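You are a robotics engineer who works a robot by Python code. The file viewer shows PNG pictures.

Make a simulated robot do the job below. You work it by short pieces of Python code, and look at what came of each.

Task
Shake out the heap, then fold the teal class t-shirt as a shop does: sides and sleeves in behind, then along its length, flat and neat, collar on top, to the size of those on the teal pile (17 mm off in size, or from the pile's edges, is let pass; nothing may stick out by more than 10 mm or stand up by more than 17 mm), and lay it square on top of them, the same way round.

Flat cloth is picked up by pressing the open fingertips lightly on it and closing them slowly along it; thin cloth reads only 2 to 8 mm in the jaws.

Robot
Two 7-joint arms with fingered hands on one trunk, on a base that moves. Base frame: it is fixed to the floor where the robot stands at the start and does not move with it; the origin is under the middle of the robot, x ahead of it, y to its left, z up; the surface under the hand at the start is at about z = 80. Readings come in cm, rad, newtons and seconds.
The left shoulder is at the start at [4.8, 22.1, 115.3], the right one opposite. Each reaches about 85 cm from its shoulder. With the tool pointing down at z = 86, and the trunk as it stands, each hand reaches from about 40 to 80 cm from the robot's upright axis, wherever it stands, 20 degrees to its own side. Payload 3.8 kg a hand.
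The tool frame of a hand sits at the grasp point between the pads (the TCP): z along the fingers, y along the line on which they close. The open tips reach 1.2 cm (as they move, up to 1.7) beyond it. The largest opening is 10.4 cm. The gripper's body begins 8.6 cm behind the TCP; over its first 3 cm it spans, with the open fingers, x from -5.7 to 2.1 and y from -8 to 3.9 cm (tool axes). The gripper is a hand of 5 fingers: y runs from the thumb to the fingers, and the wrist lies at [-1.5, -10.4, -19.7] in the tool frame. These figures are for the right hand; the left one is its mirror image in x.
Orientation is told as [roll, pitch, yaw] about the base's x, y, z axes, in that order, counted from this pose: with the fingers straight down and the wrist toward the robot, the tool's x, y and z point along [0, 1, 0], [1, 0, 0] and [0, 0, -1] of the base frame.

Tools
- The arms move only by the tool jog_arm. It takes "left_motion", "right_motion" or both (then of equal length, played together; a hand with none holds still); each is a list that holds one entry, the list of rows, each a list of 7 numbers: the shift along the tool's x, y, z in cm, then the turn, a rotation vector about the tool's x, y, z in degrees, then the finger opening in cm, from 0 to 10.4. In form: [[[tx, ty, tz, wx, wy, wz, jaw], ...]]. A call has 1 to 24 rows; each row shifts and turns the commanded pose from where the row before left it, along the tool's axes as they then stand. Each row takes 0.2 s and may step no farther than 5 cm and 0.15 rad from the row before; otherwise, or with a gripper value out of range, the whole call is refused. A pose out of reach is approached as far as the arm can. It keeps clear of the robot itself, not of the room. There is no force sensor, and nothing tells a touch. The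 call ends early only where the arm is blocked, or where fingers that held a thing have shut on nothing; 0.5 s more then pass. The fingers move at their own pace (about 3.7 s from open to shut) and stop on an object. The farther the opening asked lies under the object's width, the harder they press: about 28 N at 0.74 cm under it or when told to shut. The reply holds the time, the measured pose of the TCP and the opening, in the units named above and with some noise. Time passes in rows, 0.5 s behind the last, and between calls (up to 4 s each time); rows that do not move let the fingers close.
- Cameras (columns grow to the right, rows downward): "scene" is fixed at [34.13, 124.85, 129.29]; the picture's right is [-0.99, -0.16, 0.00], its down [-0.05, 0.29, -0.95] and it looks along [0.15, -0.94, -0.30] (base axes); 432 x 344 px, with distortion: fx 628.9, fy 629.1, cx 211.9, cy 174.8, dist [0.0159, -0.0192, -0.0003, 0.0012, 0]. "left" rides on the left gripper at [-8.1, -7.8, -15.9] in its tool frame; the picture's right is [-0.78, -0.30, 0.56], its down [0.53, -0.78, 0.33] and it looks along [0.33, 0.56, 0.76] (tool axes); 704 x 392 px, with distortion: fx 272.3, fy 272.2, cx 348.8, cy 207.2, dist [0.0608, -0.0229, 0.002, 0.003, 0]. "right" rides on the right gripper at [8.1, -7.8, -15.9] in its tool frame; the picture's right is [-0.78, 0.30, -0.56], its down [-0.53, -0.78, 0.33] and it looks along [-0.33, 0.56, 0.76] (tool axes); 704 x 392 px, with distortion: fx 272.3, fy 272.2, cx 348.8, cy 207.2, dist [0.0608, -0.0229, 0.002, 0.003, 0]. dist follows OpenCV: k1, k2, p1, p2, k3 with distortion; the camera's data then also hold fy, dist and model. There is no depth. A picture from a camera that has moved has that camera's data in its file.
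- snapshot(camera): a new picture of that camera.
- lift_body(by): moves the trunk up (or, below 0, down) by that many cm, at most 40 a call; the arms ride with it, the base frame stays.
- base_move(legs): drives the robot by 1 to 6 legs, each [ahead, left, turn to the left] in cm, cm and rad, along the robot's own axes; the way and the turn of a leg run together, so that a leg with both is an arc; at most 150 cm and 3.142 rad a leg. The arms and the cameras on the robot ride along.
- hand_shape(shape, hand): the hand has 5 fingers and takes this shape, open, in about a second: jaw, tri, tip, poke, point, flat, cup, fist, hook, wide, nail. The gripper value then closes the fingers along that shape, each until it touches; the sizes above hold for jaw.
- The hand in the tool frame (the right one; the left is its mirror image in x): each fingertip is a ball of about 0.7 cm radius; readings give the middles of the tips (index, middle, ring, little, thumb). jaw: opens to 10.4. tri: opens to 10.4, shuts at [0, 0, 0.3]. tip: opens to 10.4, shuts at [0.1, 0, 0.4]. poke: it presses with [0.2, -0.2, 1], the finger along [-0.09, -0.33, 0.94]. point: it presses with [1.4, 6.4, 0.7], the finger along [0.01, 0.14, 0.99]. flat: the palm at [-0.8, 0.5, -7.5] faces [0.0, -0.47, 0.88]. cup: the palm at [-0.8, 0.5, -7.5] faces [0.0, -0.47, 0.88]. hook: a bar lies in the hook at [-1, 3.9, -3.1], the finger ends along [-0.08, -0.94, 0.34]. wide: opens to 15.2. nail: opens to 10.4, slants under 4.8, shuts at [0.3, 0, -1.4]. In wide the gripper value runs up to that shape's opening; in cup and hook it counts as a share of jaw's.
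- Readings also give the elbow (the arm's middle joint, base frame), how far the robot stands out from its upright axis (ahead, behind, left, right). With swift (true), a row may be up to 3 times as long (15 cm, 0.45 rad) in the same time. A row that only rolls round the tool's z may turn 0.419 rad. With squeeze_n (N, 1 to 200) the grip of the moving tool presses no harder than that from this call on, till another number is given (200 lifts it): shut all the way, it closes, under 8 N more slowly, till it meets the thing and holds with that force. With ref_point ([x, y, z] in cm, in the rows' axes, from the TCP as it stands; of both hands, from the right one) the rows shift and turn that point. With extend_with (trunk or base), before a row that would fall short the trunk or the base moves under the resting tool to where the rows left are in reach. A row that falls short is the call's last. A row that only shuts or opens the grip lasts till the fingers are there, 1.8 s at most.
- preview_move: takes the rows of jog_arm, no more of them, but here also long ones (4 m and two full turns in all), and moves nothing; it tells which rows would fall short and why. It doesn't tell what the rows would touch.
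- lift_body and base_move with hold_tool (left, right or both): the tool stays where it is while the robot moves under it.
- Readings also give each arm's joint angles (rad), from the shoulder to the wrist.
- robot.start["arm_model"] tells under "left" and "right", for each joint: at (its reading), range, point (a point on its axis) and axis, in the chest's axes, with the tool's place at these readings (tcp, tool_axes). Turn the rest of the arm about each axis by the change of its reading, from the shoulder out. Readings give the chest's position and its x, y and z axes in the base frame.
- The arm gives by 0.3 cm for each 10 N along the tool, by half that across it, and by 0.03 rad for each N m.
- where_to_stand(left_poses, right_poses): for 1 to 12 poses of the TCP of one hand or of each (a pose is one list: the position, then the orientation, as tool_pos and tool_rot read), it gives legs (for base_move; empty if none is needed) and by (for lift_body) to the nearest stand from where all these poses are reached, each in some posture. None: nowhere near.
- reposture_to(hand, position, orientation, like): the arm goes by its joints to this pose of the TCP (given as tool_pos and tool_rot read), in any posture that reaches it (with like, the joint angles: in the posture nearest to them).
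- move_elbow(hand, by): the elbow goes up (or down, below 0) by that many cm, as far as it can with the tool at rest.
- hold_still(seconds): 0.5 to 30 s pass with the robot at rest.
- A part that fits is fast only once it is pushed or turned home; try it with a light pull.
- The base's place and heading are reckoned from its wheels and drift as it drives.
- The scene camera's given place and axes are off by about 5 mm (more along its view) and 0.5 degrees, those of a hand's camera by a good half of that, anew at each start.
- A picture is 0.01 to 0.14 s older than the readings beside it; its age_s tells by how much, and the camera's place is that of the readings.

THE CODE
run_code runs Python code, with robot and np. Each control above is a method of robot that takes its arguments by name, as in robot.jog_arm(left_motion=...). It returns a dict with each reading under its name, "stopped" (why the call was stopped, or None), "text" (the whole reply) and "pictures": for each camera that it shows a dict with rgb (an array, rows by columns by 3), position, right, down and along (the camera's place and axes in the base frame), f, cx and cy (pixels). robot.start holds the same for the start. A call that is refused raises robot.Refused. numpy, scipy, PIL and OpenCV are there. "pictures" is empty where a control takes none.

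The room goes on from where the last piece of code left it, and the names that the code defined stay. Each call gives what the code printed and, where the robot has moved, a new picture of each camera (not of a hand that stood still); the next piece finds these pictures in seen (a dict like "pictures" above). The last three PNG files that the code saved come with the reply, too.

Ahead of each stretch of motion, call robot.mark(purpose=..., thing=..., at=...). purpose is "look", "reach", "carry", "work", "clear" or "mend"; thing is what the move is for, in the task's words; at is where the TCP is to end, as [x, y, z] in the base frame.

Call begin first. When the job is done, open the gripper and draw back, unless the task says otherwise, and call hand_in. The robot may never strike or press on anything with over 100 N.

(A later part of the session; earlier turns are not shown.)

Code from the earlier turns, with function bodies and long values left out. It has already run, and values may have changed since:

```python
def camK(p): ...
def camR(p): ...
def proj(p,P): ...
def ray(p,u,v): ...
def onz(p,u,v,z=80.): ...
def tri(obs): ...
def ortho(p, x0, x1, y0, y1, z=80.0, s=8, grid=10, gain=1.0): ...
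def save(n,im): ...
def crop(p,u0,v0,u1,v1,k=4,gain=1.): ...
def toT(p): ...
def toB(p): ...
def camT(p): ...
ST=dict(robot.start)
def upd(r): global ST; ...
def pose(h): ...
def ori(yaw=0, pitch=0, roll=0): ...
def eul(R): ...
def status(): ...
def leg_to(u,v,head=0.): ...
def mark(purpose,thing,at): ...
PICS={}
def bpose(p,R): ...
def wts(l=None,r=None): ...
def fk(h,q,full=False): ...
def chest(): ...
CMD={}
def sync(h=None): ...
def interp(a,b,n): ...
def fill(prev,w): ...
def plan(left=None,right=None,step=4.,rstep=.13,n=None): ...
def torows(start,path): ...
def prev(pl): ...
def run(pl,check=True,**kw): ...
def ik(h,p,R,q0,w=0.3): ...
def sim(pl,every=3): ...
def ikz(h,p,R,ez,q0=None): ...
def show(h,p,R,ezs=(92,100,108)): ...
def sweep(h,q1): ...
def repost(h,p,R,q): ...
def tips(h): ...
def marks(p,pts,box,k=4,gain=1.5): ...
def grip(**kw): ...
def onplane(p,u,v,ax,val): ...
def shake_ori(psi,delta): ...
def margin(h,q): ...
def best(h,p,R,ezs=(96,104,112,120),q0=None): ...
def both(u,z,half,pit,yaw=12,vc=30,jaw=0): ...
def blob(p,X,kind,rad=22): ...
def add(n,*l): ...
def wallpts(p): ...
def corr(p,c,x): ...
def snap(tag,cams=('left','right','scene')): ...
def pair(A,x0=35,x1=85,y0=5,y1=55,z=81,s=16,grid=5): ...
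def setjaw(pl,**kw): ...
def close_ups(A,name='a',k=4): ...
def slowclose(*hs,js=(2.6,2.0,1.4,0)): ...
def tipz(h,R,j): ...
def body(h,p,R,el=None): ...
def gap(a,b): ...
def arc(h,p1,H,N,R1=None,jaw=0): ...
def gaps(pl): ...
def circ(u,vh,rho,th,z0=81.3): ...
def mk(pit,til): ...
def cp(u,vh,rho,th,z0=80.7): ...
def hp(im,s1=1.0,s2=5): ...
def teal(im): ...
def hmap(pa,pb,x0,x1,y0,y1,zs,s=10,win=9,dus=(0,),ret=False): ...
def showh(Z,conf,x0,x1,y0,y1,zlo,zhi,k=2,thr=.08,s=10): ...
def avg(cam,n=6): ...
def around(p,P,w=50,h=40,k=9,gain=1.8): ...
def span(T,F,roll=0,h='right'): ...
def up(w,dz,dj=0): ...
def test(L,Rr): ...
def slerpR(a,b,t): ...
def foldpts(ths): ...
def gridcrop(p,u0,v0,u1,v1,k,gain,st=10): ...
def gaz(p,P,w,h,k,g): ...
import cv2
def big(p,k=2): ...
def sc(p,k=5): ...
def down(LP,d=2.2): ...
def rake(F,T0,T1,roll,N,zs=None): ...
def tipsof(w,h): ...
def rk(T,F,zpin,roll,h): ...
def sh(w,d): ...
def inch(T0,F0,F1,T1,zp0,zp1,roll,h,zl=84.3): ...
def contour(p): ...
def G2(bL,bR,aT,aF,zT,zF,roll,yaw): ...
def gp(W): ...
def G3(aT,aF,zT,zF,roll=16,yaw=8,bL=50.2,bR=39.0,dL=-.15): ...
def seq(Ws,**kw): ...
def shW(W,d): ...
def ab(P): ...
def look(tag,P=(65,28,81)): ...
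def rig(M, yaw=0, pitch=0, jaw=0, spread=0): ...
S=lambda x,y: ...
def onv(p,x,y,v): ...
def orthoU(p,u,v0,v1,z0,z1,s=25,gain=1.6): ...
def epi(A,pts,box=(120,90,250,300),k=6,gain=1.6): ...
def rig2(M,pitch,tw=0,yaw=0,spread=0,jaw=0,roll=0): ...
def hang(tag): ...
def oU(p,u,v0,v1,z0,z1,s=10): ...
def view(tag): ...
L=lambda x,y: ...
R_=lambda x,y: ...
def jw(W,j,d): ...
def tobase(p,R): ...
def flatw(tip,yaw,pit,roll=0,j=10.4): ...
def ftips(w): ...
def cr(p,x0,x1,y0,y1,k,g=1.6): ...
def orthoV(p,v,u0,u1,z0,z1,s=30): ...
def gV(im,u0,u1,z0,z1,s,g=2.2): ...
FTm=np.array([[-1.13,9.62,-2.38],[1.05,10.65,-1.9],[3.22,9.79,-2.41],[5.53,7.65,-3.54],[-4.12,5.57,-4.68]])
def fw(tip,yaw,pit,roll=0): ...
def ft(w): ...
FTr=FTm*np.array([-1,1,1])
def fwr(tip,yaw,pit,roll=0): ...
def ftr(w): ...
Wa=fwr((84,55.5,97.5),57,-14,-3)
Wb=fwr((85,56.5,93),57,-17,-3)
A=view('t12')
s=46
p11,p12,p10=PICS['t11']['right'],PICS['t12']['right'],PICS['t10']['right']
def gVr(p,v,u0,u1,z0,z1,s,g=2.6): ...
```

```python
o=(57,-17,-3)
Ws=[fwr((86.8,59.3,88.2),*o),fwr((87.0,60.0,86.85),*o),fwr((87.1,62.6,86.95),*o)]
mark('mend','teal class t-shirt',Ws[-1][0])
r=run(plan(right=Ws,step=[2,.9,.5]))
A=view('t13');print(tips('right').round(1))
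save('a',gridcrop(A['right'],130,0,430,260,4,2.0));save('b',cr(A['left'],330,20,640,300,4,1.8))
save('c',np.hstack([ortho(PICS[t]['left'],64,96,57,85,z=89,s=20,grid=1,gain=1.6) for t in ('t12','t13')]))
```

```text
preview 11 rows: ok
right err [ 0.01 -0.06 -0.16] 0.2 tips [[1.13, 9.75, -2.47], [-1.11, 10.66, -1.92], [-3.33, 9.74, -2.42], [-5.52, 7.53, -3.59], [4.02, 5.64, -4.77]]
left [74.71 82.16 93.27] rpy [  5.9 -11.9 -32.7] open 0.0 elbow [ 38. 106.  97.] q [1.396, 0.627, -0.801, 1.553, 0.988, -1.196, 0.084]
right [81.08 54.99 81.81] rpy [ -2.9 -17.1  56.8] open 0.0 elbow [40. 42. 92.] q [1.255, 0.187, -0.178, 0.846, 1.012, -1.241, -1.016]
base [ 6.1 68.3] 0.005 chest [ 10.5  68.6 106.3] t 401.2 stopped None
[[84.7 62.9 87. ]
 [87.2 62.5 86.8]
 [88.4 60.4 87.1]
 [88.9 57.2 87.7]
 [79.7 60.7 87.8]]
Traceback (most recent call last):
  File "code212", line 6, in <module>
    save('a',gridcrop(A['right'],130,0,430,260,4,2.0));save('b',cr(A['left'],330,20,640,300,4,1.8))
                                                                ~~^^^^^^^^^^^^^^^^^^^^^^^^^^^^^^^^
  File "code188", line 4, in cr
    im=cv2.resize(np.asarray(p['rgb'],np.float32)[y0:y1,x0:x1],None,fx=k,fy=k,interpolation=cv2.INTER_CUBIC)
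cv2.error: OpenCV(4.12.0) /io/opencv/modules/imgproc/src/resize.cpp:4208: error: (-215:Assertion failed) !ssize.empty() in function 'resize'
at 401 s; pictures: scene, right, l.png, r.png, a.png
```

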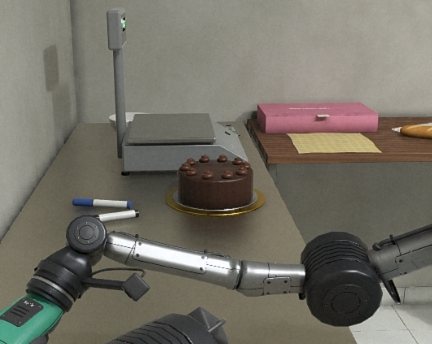

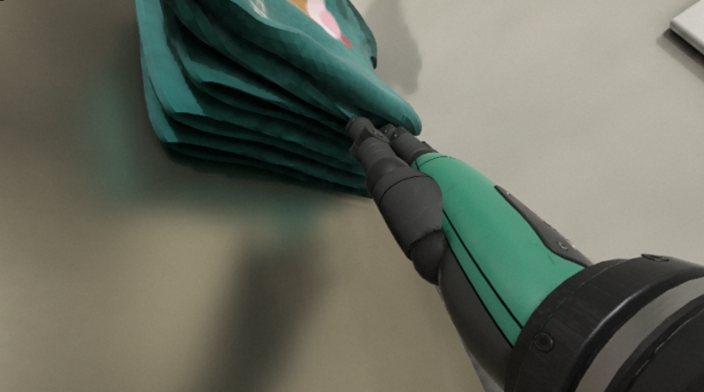

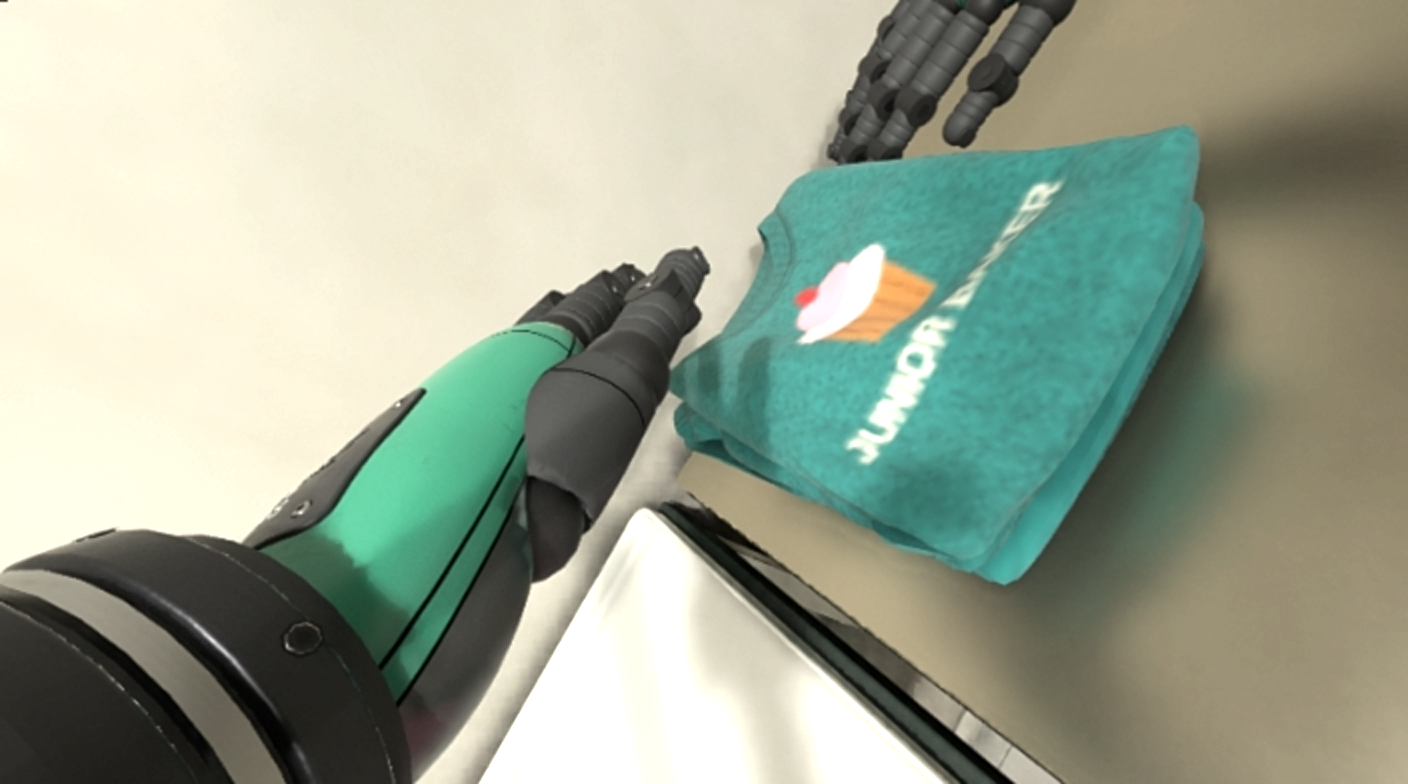

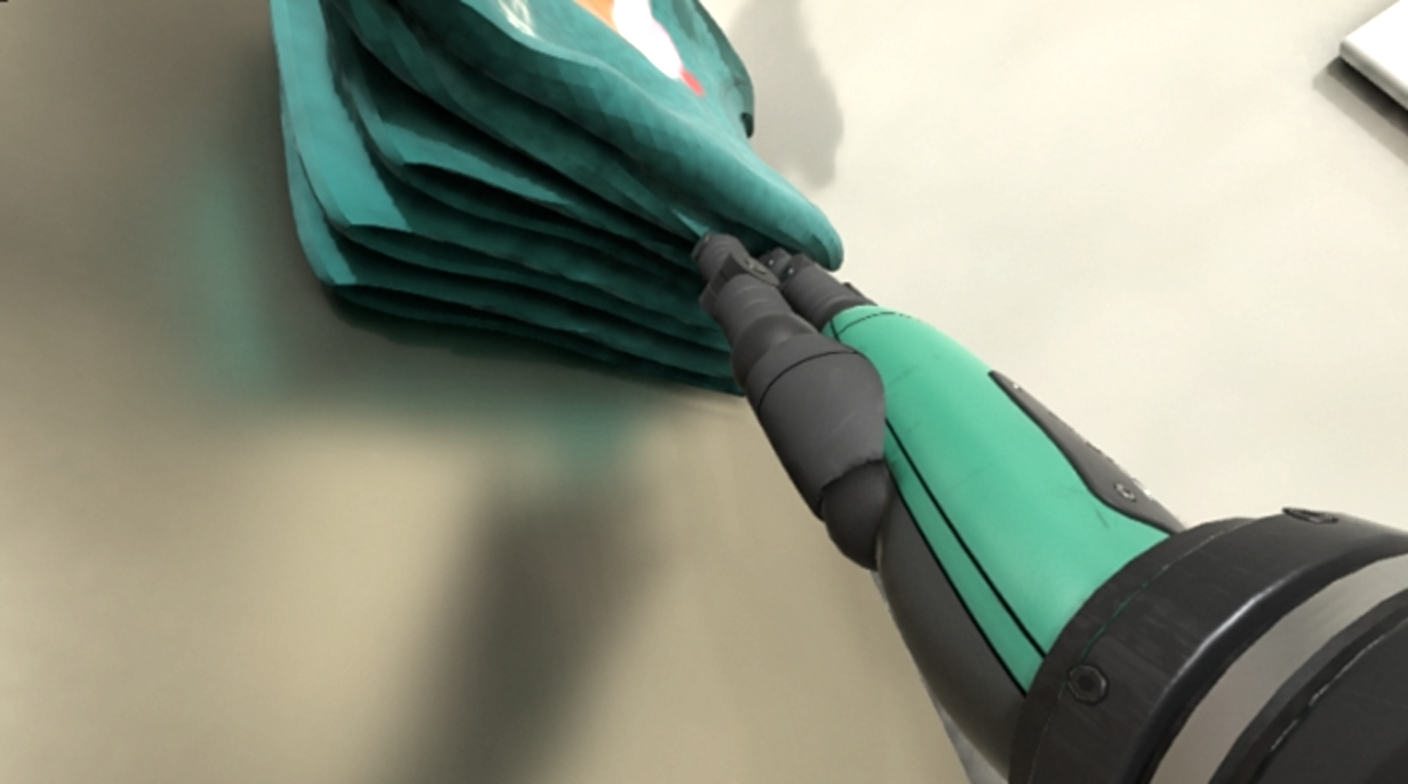

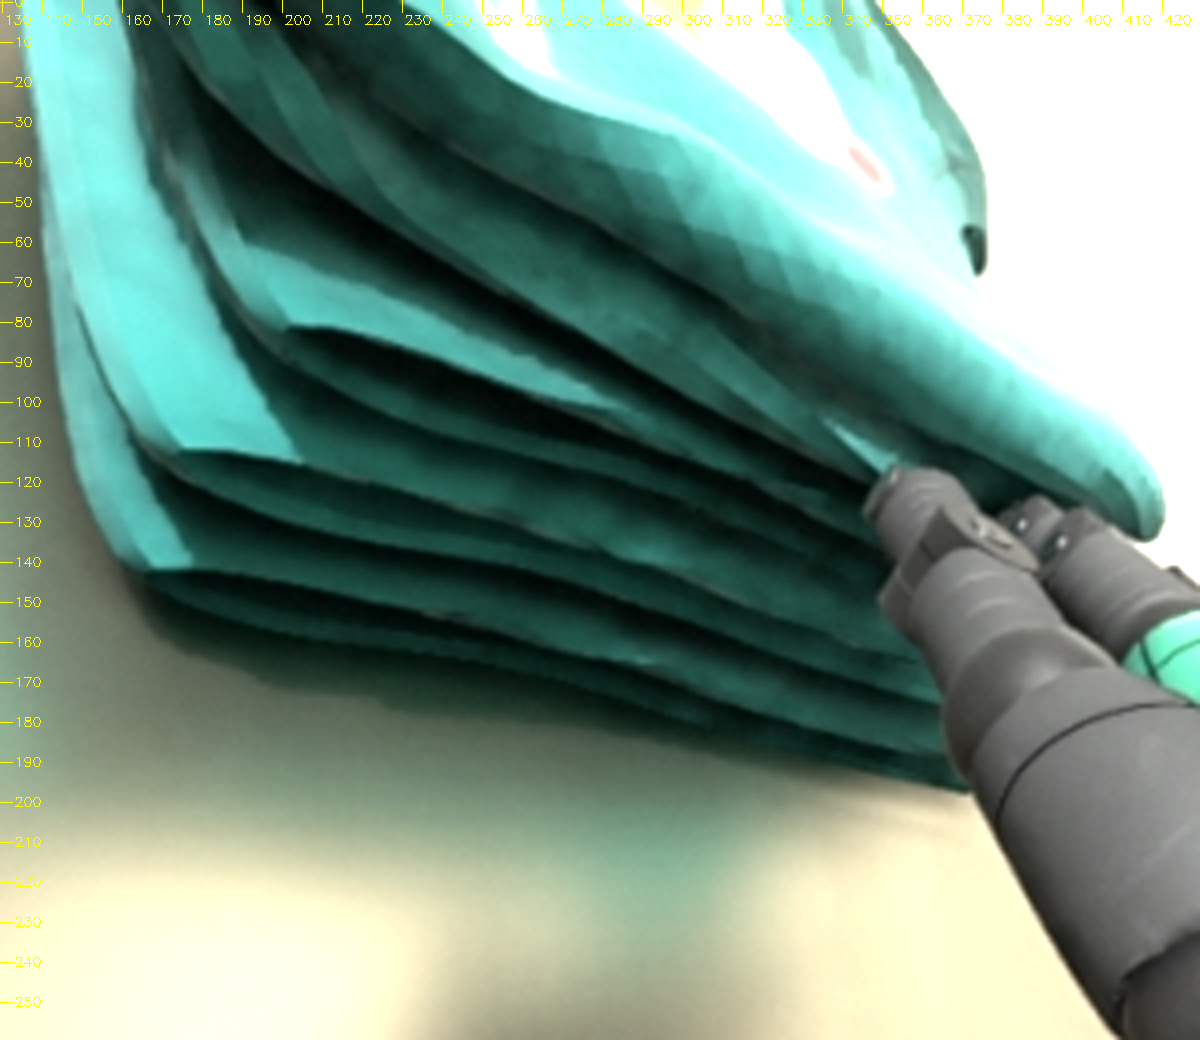

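```python
save('c',np.hstack([ortho(PICS[t]['left'],64,96,57,85,z=89,s=16,grid=1,gain=1.6) for t in ('t10','t12','t13')]))
save('a',np.hstack([gridcrop(PICS[t]['left'],325,40,625,310,2.4 if 0 else 2,2.0,20) for t in ('t12','t13')]))
save('b',np.vstack([gVr(p,62.4,66,93,79.5,92,46) for p in (p12,PICS['t13']['right'])]))
for t in ('t10','t12','t13'): print(PICS[t]['left']['position'],PICS[t]['left']['along'])
```

```text
[ 60.29173898  79.8066402  106.62560121] [ 0.80787358 -0.02806218 -0.58868735]
[ 60.35349581  79.76199112 106.66566306] [ 0.80760346 -0.02796227 -0.58906262]
[ 60.35354417  79.7619649  106.65567621] [ 0.80750124 -0.02784491 -0.58920829]
at 401 s; pictures: c.png, a.png, b.png
```

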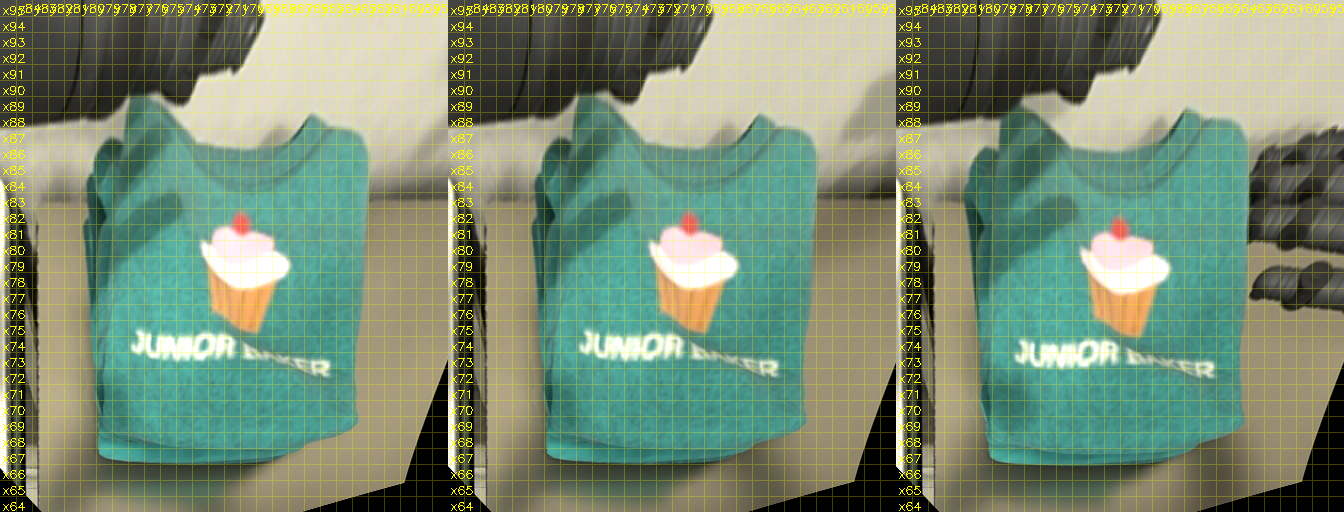

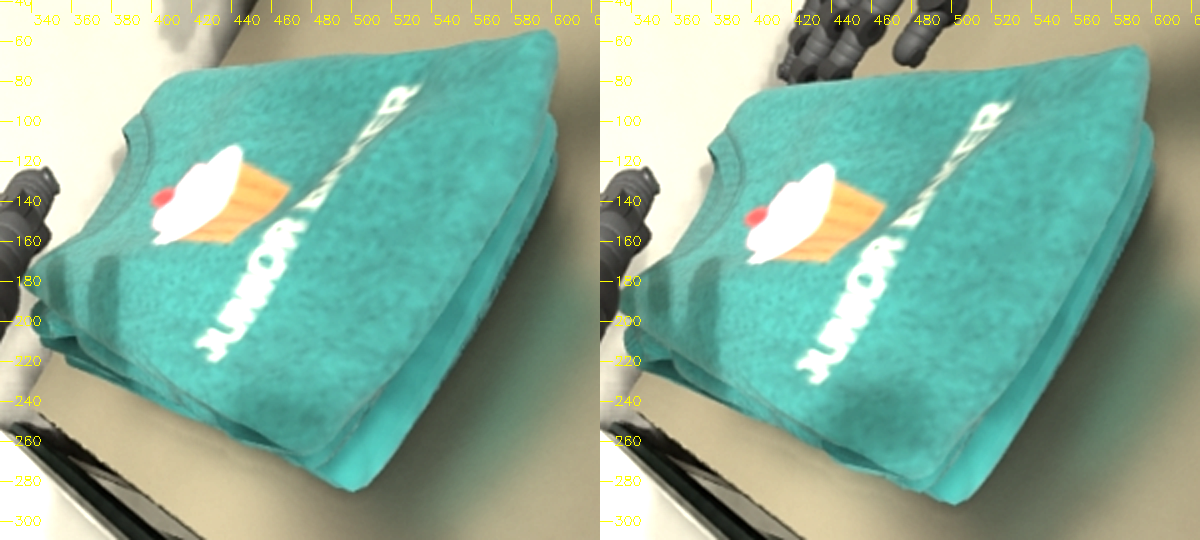

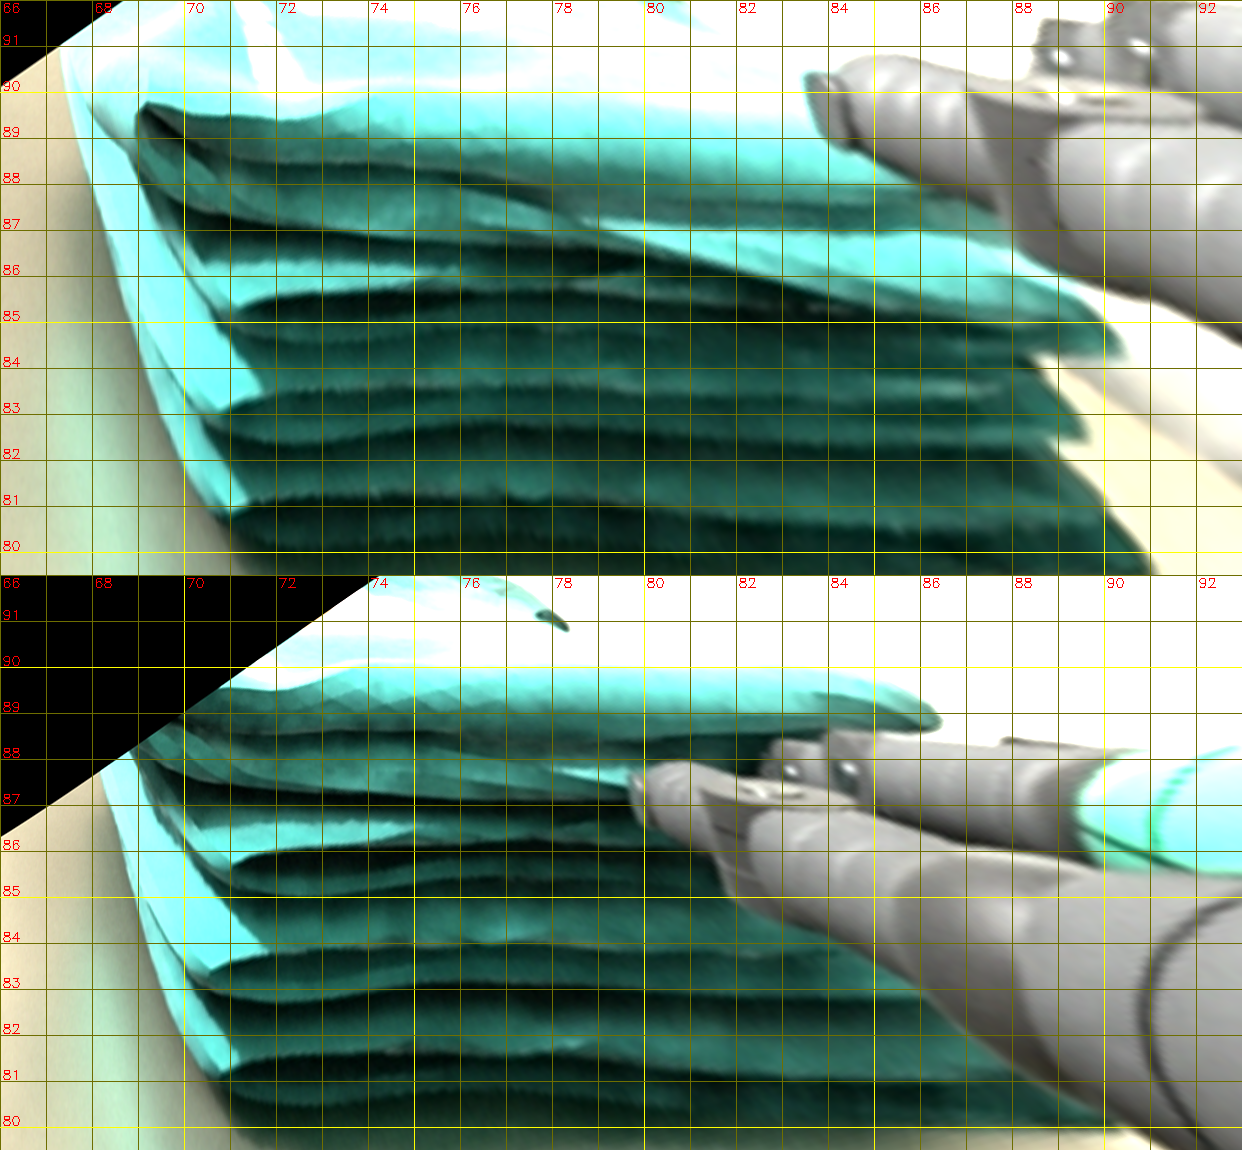

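```python
Ws=[fwr((87.1,62.3,87.7),*o),fwr((86.8,59.8,88.2),*o),fwr((85,57.5,93),*o)]
mark('clear','teal class t-shirt',Ws[-1][0])
r=run(plan(right=Ws,step=[.5,.8,2]));PICS['t14a']={'right':avg('right',4)}
r=run(plan(right=[fwr((82.5,58,98),45,-13,-3)],step=2.5))
A=view('t14');print(A['right']['position'])
save('a',gridcrop(A['right'],100,0,400,260,4,2.0))
save('b',np.vstack([gVr(p,62.8,66,93,79.5,92,46) for p in (PICS['t14a']['right'],A['right'])]))
save('c',np.hstack([ortho(PICS[t]['left'],64,96,57,85,z=89,s=22,grid=1,gain=1.6) for t in ('t12','t14')]))
```

```text
preview 9 rows: ok
right err [-0.   -0.01 -0.12] 0.2 tips [[1.18, 9.52, -2.43], [-1.11, 10.66, -1.92], [-3.33, 9.74, -2.42], [-5.52, 7.53, -3.59], [4.02, 5.64, -4.77]]
left [74.72 82.17 93.25] rpy [  5.9 -11.9 -32.7] open 0.0 elbow [ 38. 106.  97.] q [1.396, 0.627, -0.801, 1.553, 0.988, -1.196, 0.084]
right [78.97 49.95 87.9 ] rpy [ -3.  -17.   56.8] open 9.6 elbow [40. 39. 93.] q [1.257, 0.293, -0.133, 1.016, 1.047, -1.408, -0.934]
base [ 6.1 68.3] 0.005 chest [ 10.5  68.6 106.3] t 403.7 stopped None
preview 3 rows: ok
right err [-0.06  0.03 -0.11] 0.4 tips [[1.18, 9.52, -2.43], [-1.11, 10.66, -1.92], [-3.33, 9.74, -2.42], [-5.52, 7.53, -3.59], [4.02, 5.64, -4.77]]
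left [74.7  82.17 93.27] rpy [  5.9 -12.  -32.7] open 0.0 elbow [ 38. 106.  97.] q [1.396, 0.627, -0.801, 1.553, 0.988, -1.196, 0.084]
right [74.75 51.67 93.59] rpy [ -2.9 -12.8  44.6] open 9.6 elbow [39. 38. 91.] q [1.178, 0.325, -0.178, 1.433, 0.873, -1.511, -0.469]
base [ 6.1 68.3] 0.005 chest [ 10.5  68.6 106.3] t 404.7 stopped None
[ 60.47482641  50.07928388 106.98946701]
at 405 s; pictures: scene, right, a.png, b.png, c.png
```

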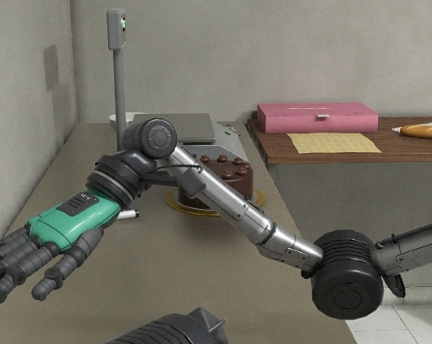

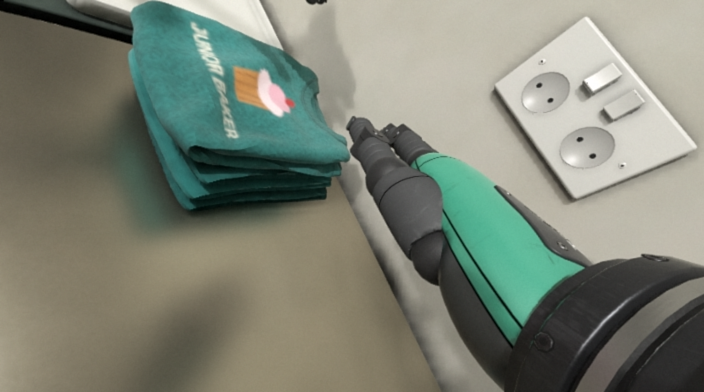

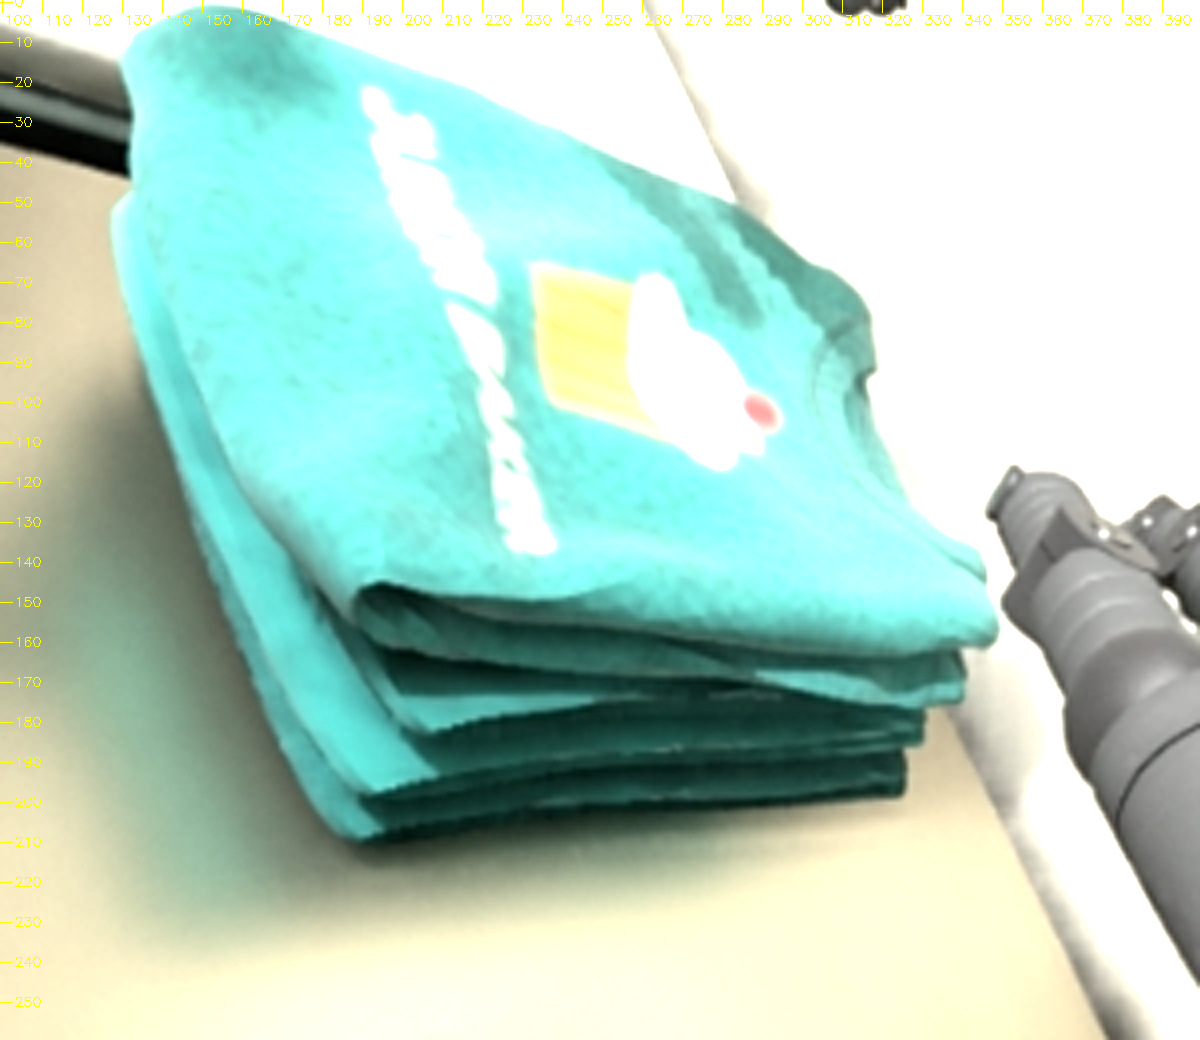

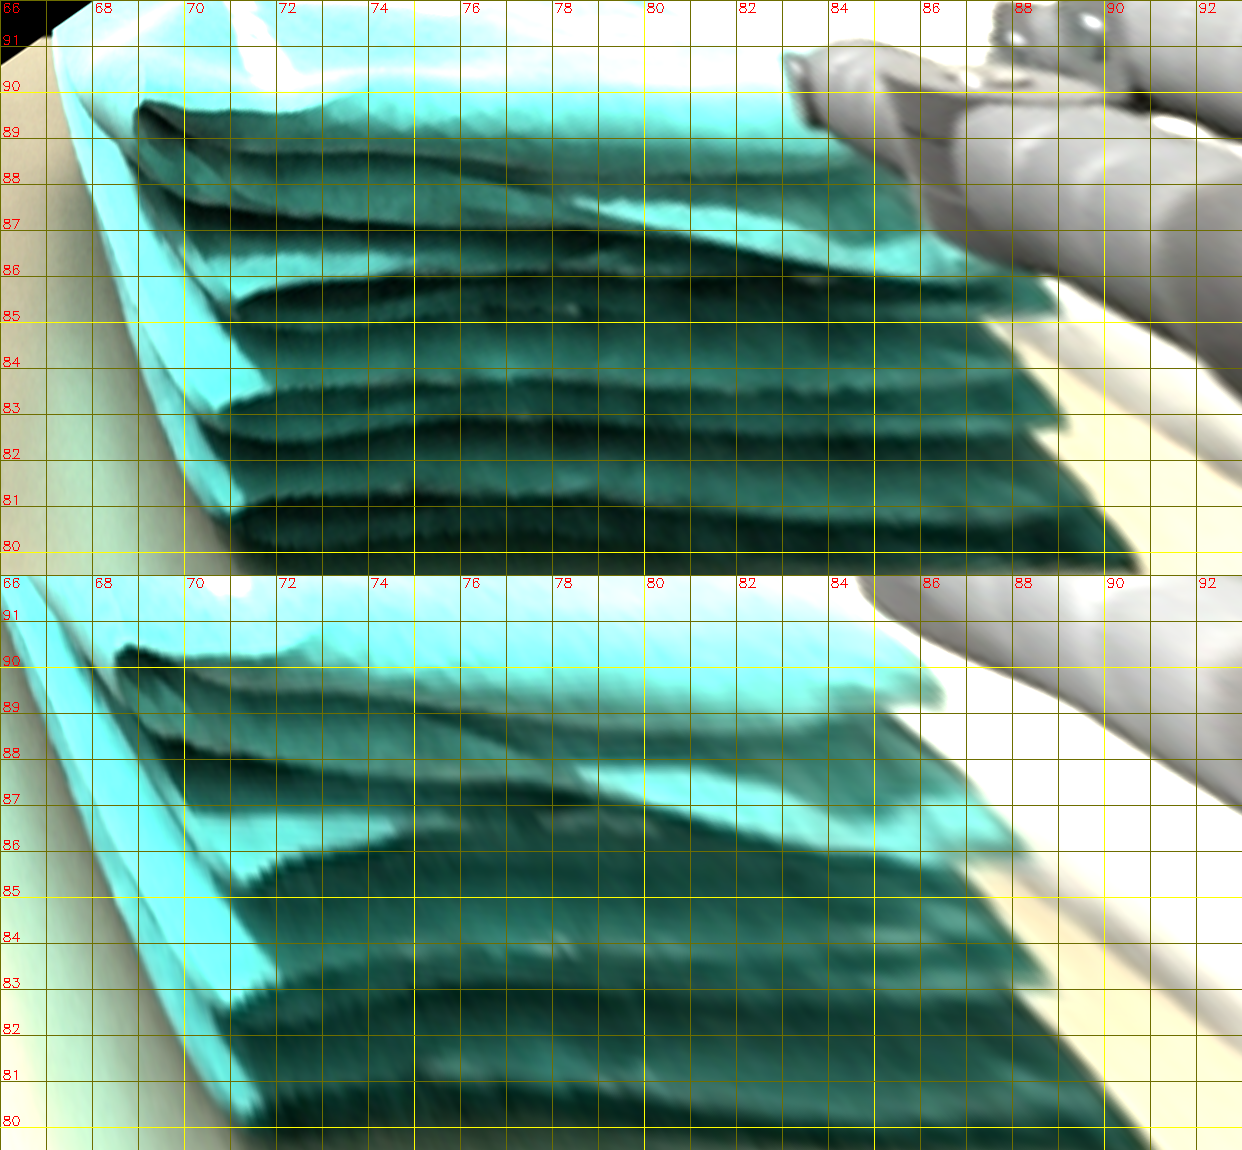

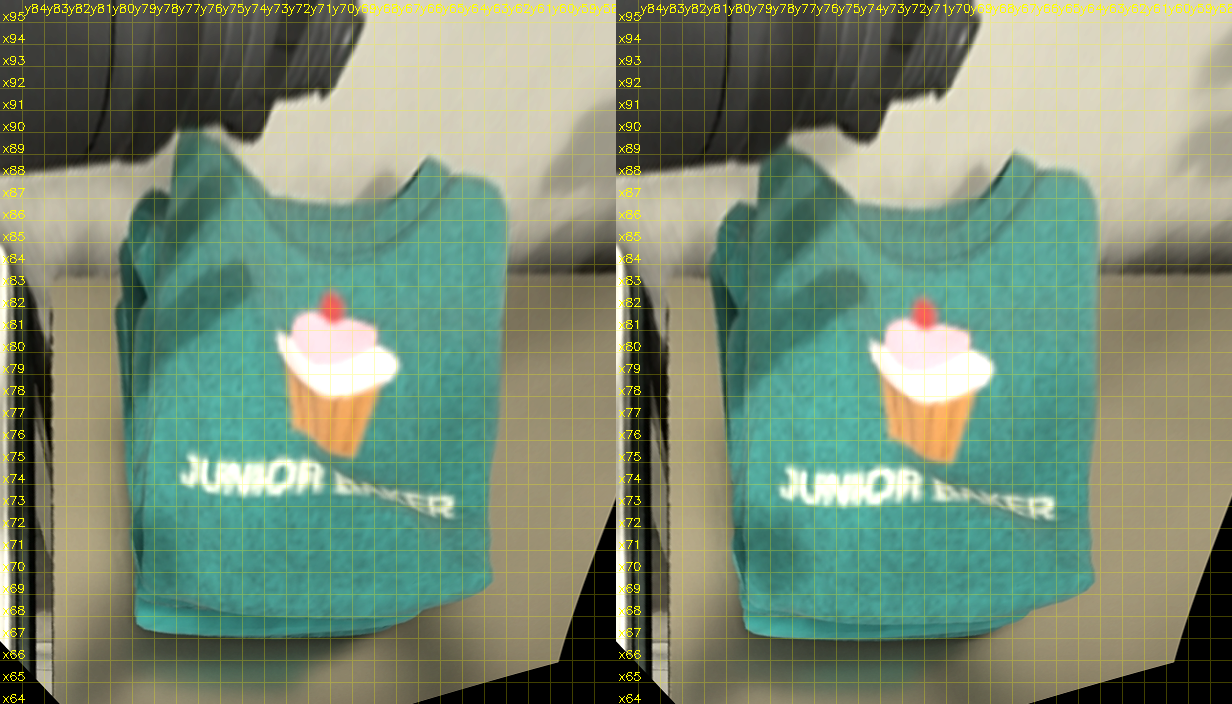

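```python
Wv=(np.array([72.0,58.8,99.5]),ori(14,-13,2),10.4);print(ftr(Wv))
pl=plan(right=[Wv],step=3);gaps(pl);sim(pl,3)
mark('reach','teal class t-shirt',Wv[0])
r=run(pl);A=view('t15');print(A['right']['position'])
save('a',np.hstack([ortho(PICS['t10']['right'],64,96,58,70,z=86,s=32,grid=1,gain=2.2),ortho(A['right'],64,96,58,70,z=86,s=32,grid=1,gain=2.2),ortho(PICS['t10']['left'],64,96,74,84,z=86,s=32,grid=1,gain=2.6),ortho(A['left'],64,96,74,84,z=86,s=32,grid=1,gain=2.6)]))
save('c',pair(A,64,96,57,85,89,24,1))
```

```text
[[80.3, 62.0, 104.0], [81.9, 60.1, 103.7], [81.6, 57.8, 103.9], [79.9, 54.9, 104.5], [75.3, 63.7, 105.5]]
gaps [22.5, 20.3, 17.9, 15.7, 13.7]
right 2 [73. 56. 97.] e0.00 [ 1.18  0.25 -0.25  1.63  0.6  -1.57 -0.03] elb [39. 40. 90.] wr [ 61.  48. 114.]
right 4 [ 72.  59. 100.] e0.00 [ 1.22  0.18 -0.33  1.69  0.4  -1.66  0.24] elb [40. 42. 91.] wr [ 58.  53. 116.]
preview 5 rows: ok
right err [ 0.02  0.03 -0.13] 0.2 tips [[1.18, 9.52, -2.43], [-1.11, 10.66, -1.92], [-3.33, 9.74, -2.42], [-5.52, 7.53, -3.59], [4.02, 5.64, -4.77]]
left [74.73 82.15 93.24] rpy [  5.9 -11.9 -32.7] open 0.0 elbow [ 38. 106.  97.] q [1.398, 0.627, -0.801, 1.555, 0.99, -1.197, 0.084]
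right [72.02 58.83 99.37] rpy [  2.  -13.1  13.8] open 9.6 elbow [40. 41. 92.] q [1.246, 0.237, -0.382, 1.695, 0.461, -1.639, 0.293]
base [ 6.1 68.3] 0.005 chest [ 10.6  68.6 106.2] t 406.2 stopped None
[ 59.01756148  63.39467747 113.38311435]
at 406 s; pictures: scene, right, r.png, a.png, c.png
```

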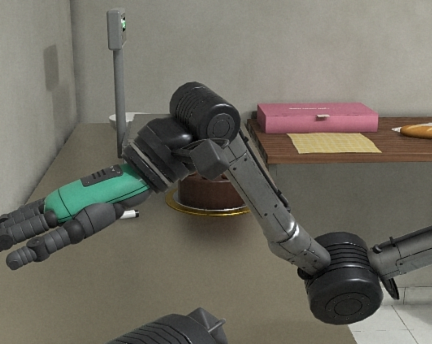

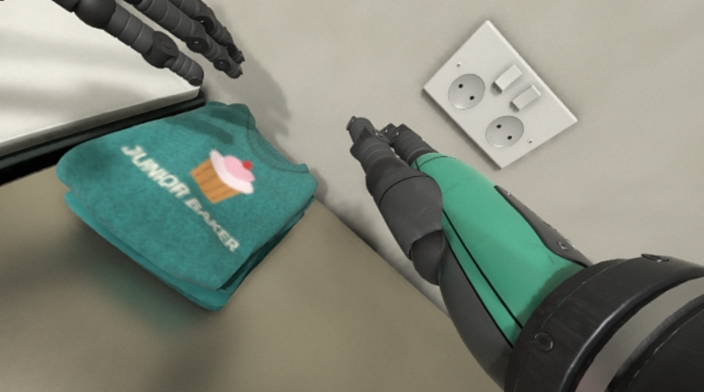

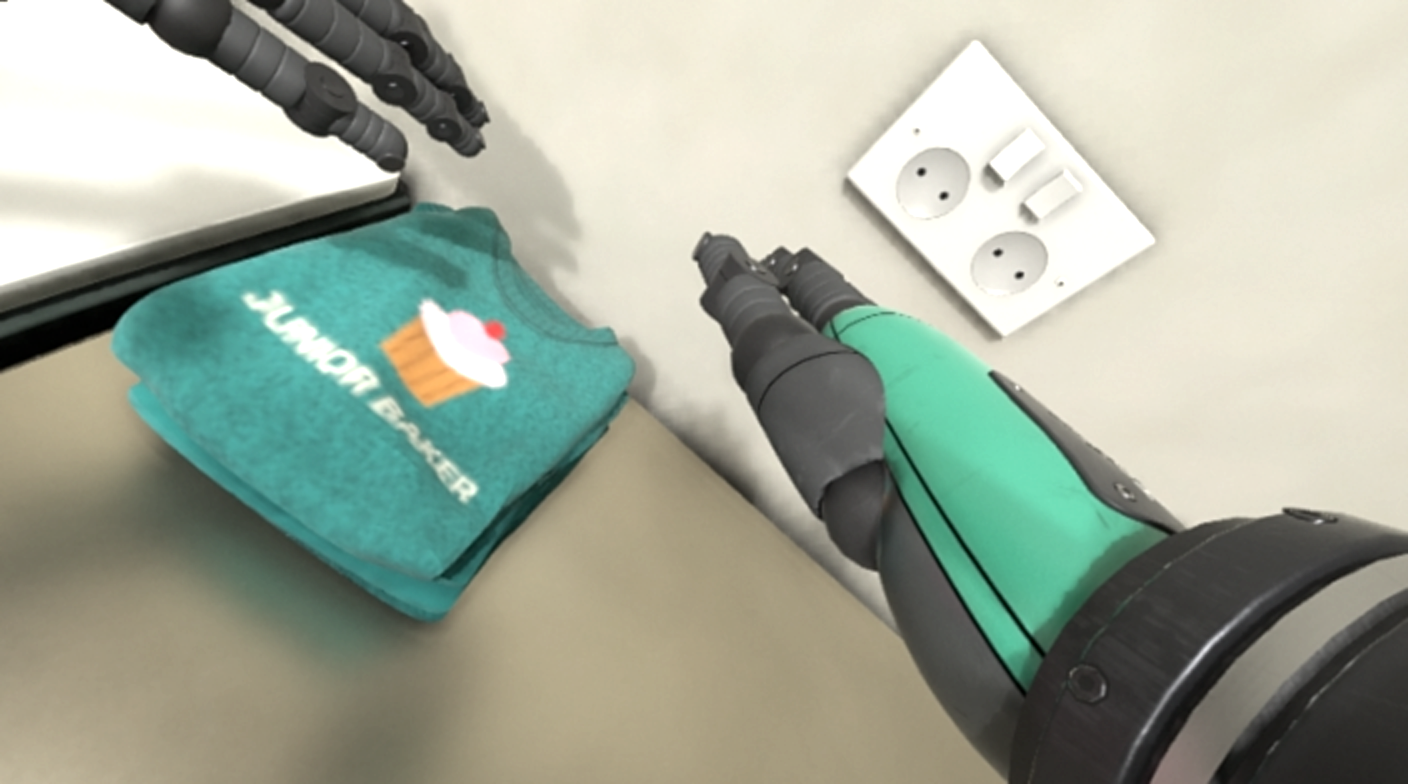

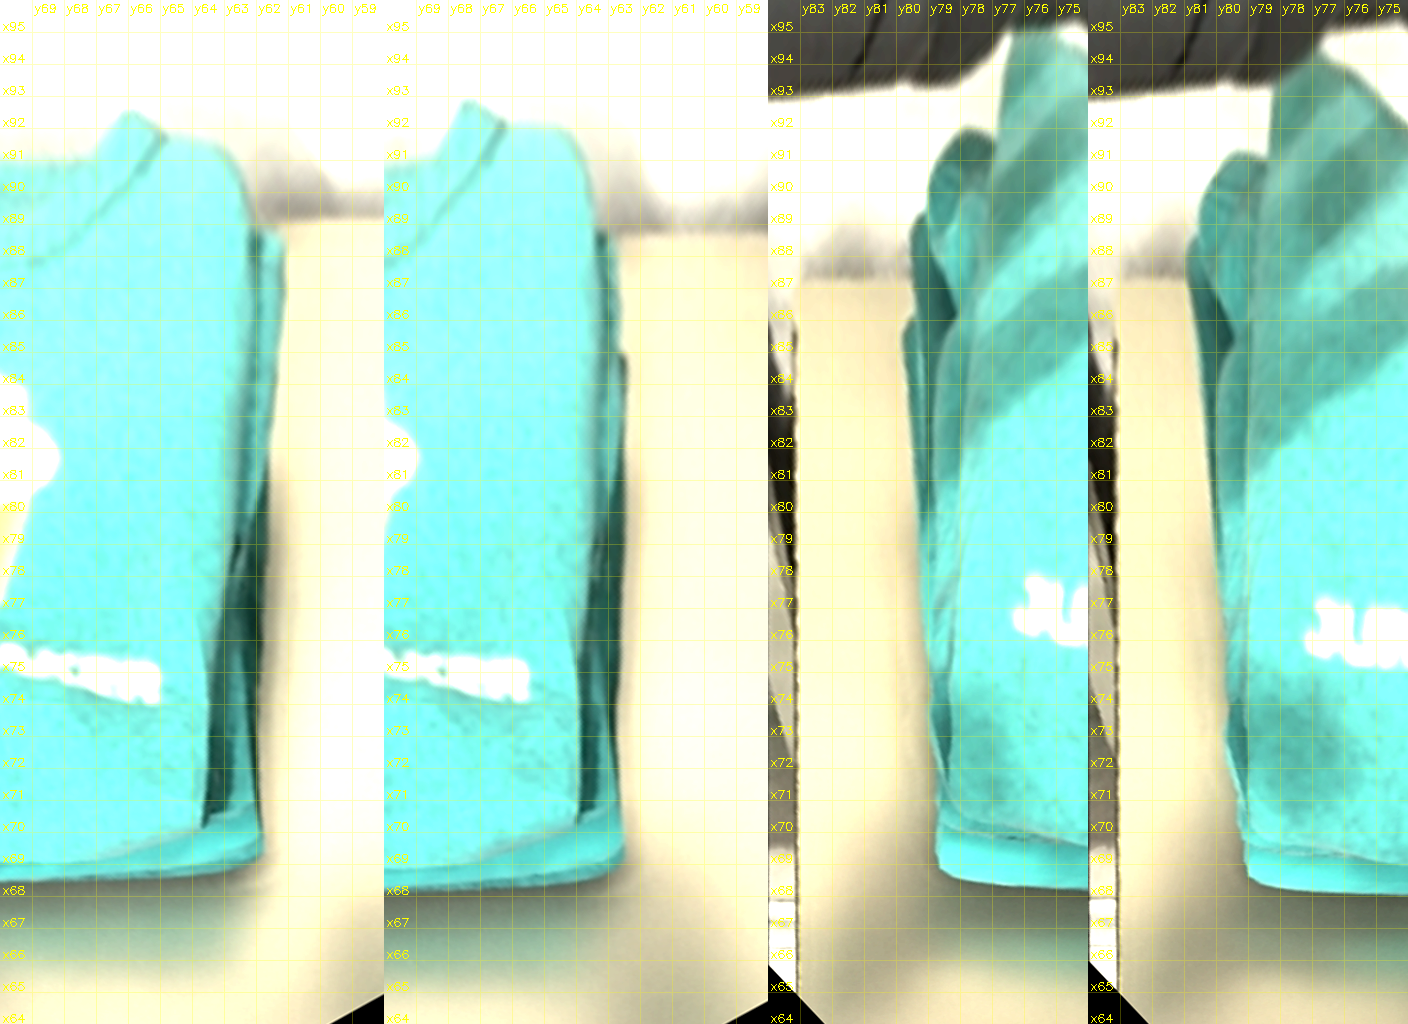

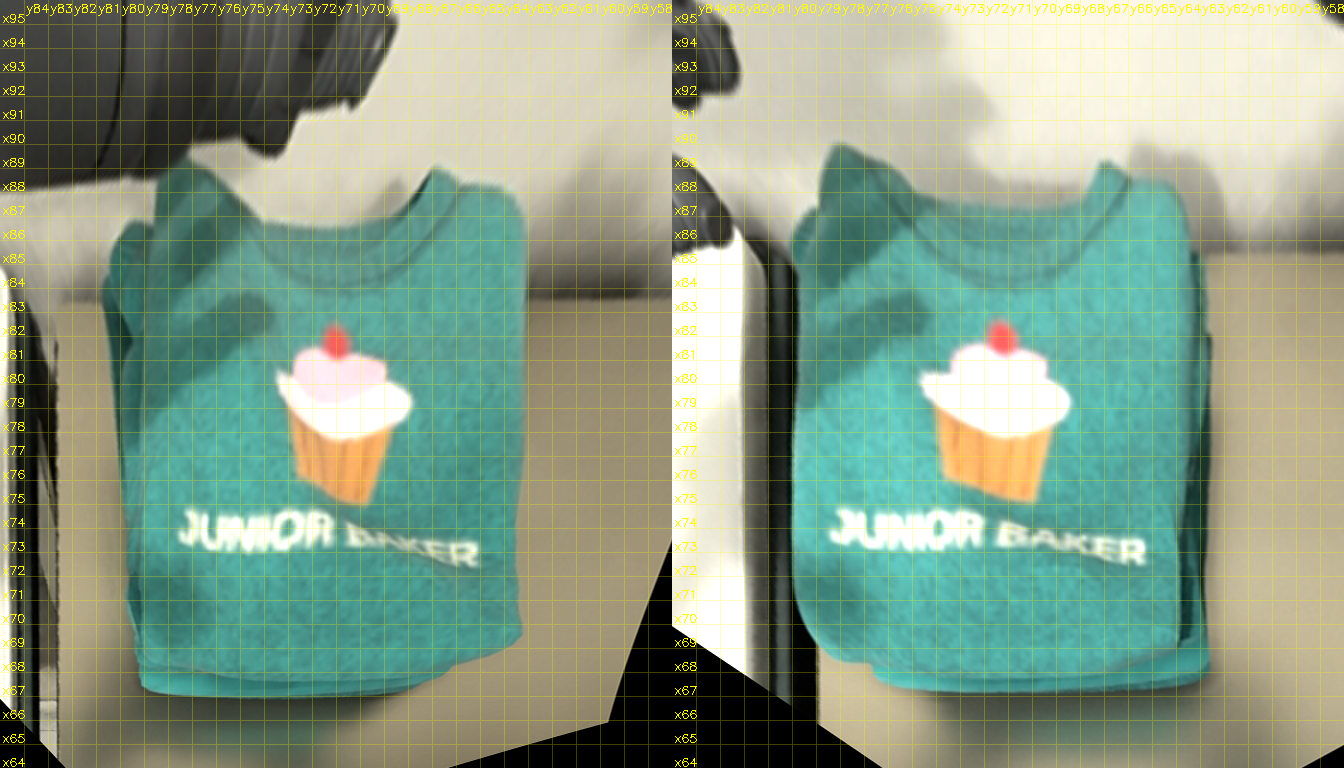

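```python
oL=(-26,-15,2);oR=(26,-15,-2)
T=[((68.5,75.6,95.5),(68.8,67.4,95.5)),((66.3,75.4,90.5),(66.7,67.6,90.5)),((67.0,75.4,88.15),(67.4,67.6,88.15)),((69.0,75.4,88.15),(69.4,67.6,88.15))]
WL=[fw(a,*oL) for a,b in T];WR=[fwr(b,*oR) for a,b in T]
print(ft(WL[-1]),ftr(WR[-1]))
pl=plan(left=WL,right=WR,step=[3.5,2.2,1,.35]);gaps(pl);sim(pl,4);prev(pl)
```

```text
[[67.0, 73.9, 88.3], [69.0, 75.4, 88.2], [69.1, 77.8, 88.5], [67.9, 80.8, 89.1], [61.7, 73.1, 89.3]] [[67.4, 69.1, 88.3], [69.4, 67.6, 88.2], [69.5, 65.2, 88.5], [68.3, 62.2, 89.1], [62.1, 69.9, 89.3]]
gaps [11.9, 10.1, 8.4, 6.8, 5.3, 5.2, 5.0, 4.9, 4.9, 4.9, 4.9, 4.9, 4.9, 4.9, 4.9, 4.9, 4.9]
left 3 [62. 80. 91.] e0.00 [ 1.17  0.85 -0.75  2.13  0.85 -1.27  0.52] elb [ 32. 111.  94.] wr [ 49.  87. 108.]
left 7 [57. 79. 86.] e0.00 [ 0.97  0.95 -0.79  2.33  0.67 -1.2   0.68] elb [ 28. 113.  93.] wr [ 44.  86. 102.]
left 11 [58. 79. 84.] e0.00 [ 0.94  0.94 -0.82  2.28  0.61 -1.14  0.67] elb [ 28. 113.  92.] wr [ 45.  86. 100.]
left 15 [59. 79. 84.] e0.00 [ 0.96  0.91 -0.82  2.24  0.63 -1.13  0.65] elb [ 28. 113.  92.] wr [ 46.  86. 100.]
left 16 [60. 79. 84.] e0.00 [ 0.97  0.91 -0.82  2.22  0.63 -1.13  0.64] elb [ 28. 112.  92.] wr [ 46.  86. 100.]
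right 3 [62. 63. 93.] e0.00 [ 0.93  0.31 -0.46  2.12  0.44 -1.64  0.33] elb [34. 39. 85.] wr [ 49.  56. 109.]
right 7 [57. 64. 86.] e0.00 [ 0.69  0.39 -0.53  2.28  0.34 -1.51  0.36] elb [29. 37. 81.] wr [ 44.  57. 102.]
right 11 [59. 64. 84.] e0.00 [ 0.65  0.4  -0.54  2.23  0.32 -1.43  0.35] elb [28. 36. 81.] wr [ 45.  57. 100.]
right 15 [60. 64. 84.] e0.00 [ 0.68  0.39 -0.54  2.18  0.33 -1.41  0.33] elb [28. 37. 81.] wr [ 47.  57. 100.]
right 16 [60. 64. 84.] e0.00 [ 0.69  0.39 -0.54  2.17  0.33 -1.41  0.33] elb [28. 37. 81.] wr [ 47.  57. 100.]
preview 17 rows: ok
at 406 s; pictures: scene
```

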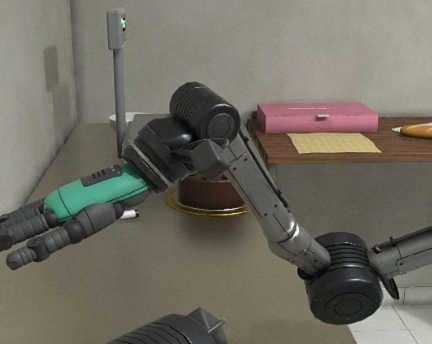

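```python
out=[]
for k in PICS:
    P=PICS[k]
    if not isinstance(P,dict): continue
    for c in P:
        if isinstance(P[c],dict) and 'position' in P[c]:
            p=P[c];uv=proj(p,[[36,100,80],[30,110,86],[50,100,80]]);H,W=p['rgb'].shape[:2]
            v=(uv[:,0]>0)&(uv[:,0]<W)&(uv[:,1]>0)&(uv[:,1]<H)
            if v.any(): out.append((k,c,np.round(p['position'],0).tolist(),v.astype(int).tolist()))
print(out)
print(ST['robot x, y, heading'],[ (k,ST[k]) for k in ST if 'stand' in k or 'out' in k])
```

```text
[('s1', 'left', [28.0, 67.0, 121.0], [1, 0, 1]), ('s2', 'left', [35.0, 64.0, 111.0], [0, 0, 1]), ('s83', 'right', [41.0, 17.0, 94.0], [0, 0, 1]), ('s84', 'right', [41.0, 15.0, 94.0], [0, 0, 1]), ('s85', 'right', [42.0, 17.0, 94.0], [0, 0, 1]), ('s86', 'right', [42.0, 15.0, 94.0], [0, 0, 1])]
[-9.17, 67.99, 0.228] [('stands out', [79.0, 35.0, 46.0, 35.0]), ("left joints allow a turn about the tool's z of", [1.396, -2.443]), ("right joints allow a turn about the tool's z of", [1.396, -1.92])]
at 406 s; pictures: none, as the robot has not moved
```

```python
for n,k in (('a','s1'),('b','s2')):
    p=PICS[k]['left'];im=np.clip(big(p,2)*1.6,0,255).astype(np.uint8).copy()
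    for P,l in (([36,100,80],'36,100'),([50,100,80],'50,100'),([36,90,80],'36,90'),([64,89,80],'64,89'),([36,110,80],'36,110')):
        x,y=proj(p,[P])[0]*2
        if x>0: cv2.circle(im,(int(x),int(y)),5,(255,0,0),-1);cv2.putText(im,l,(int(x)+6,int(y)),0,.6,(255,0,0),2)
    save(n,im)
```

```text
at 406 s; pictures: a.png, b.png
```

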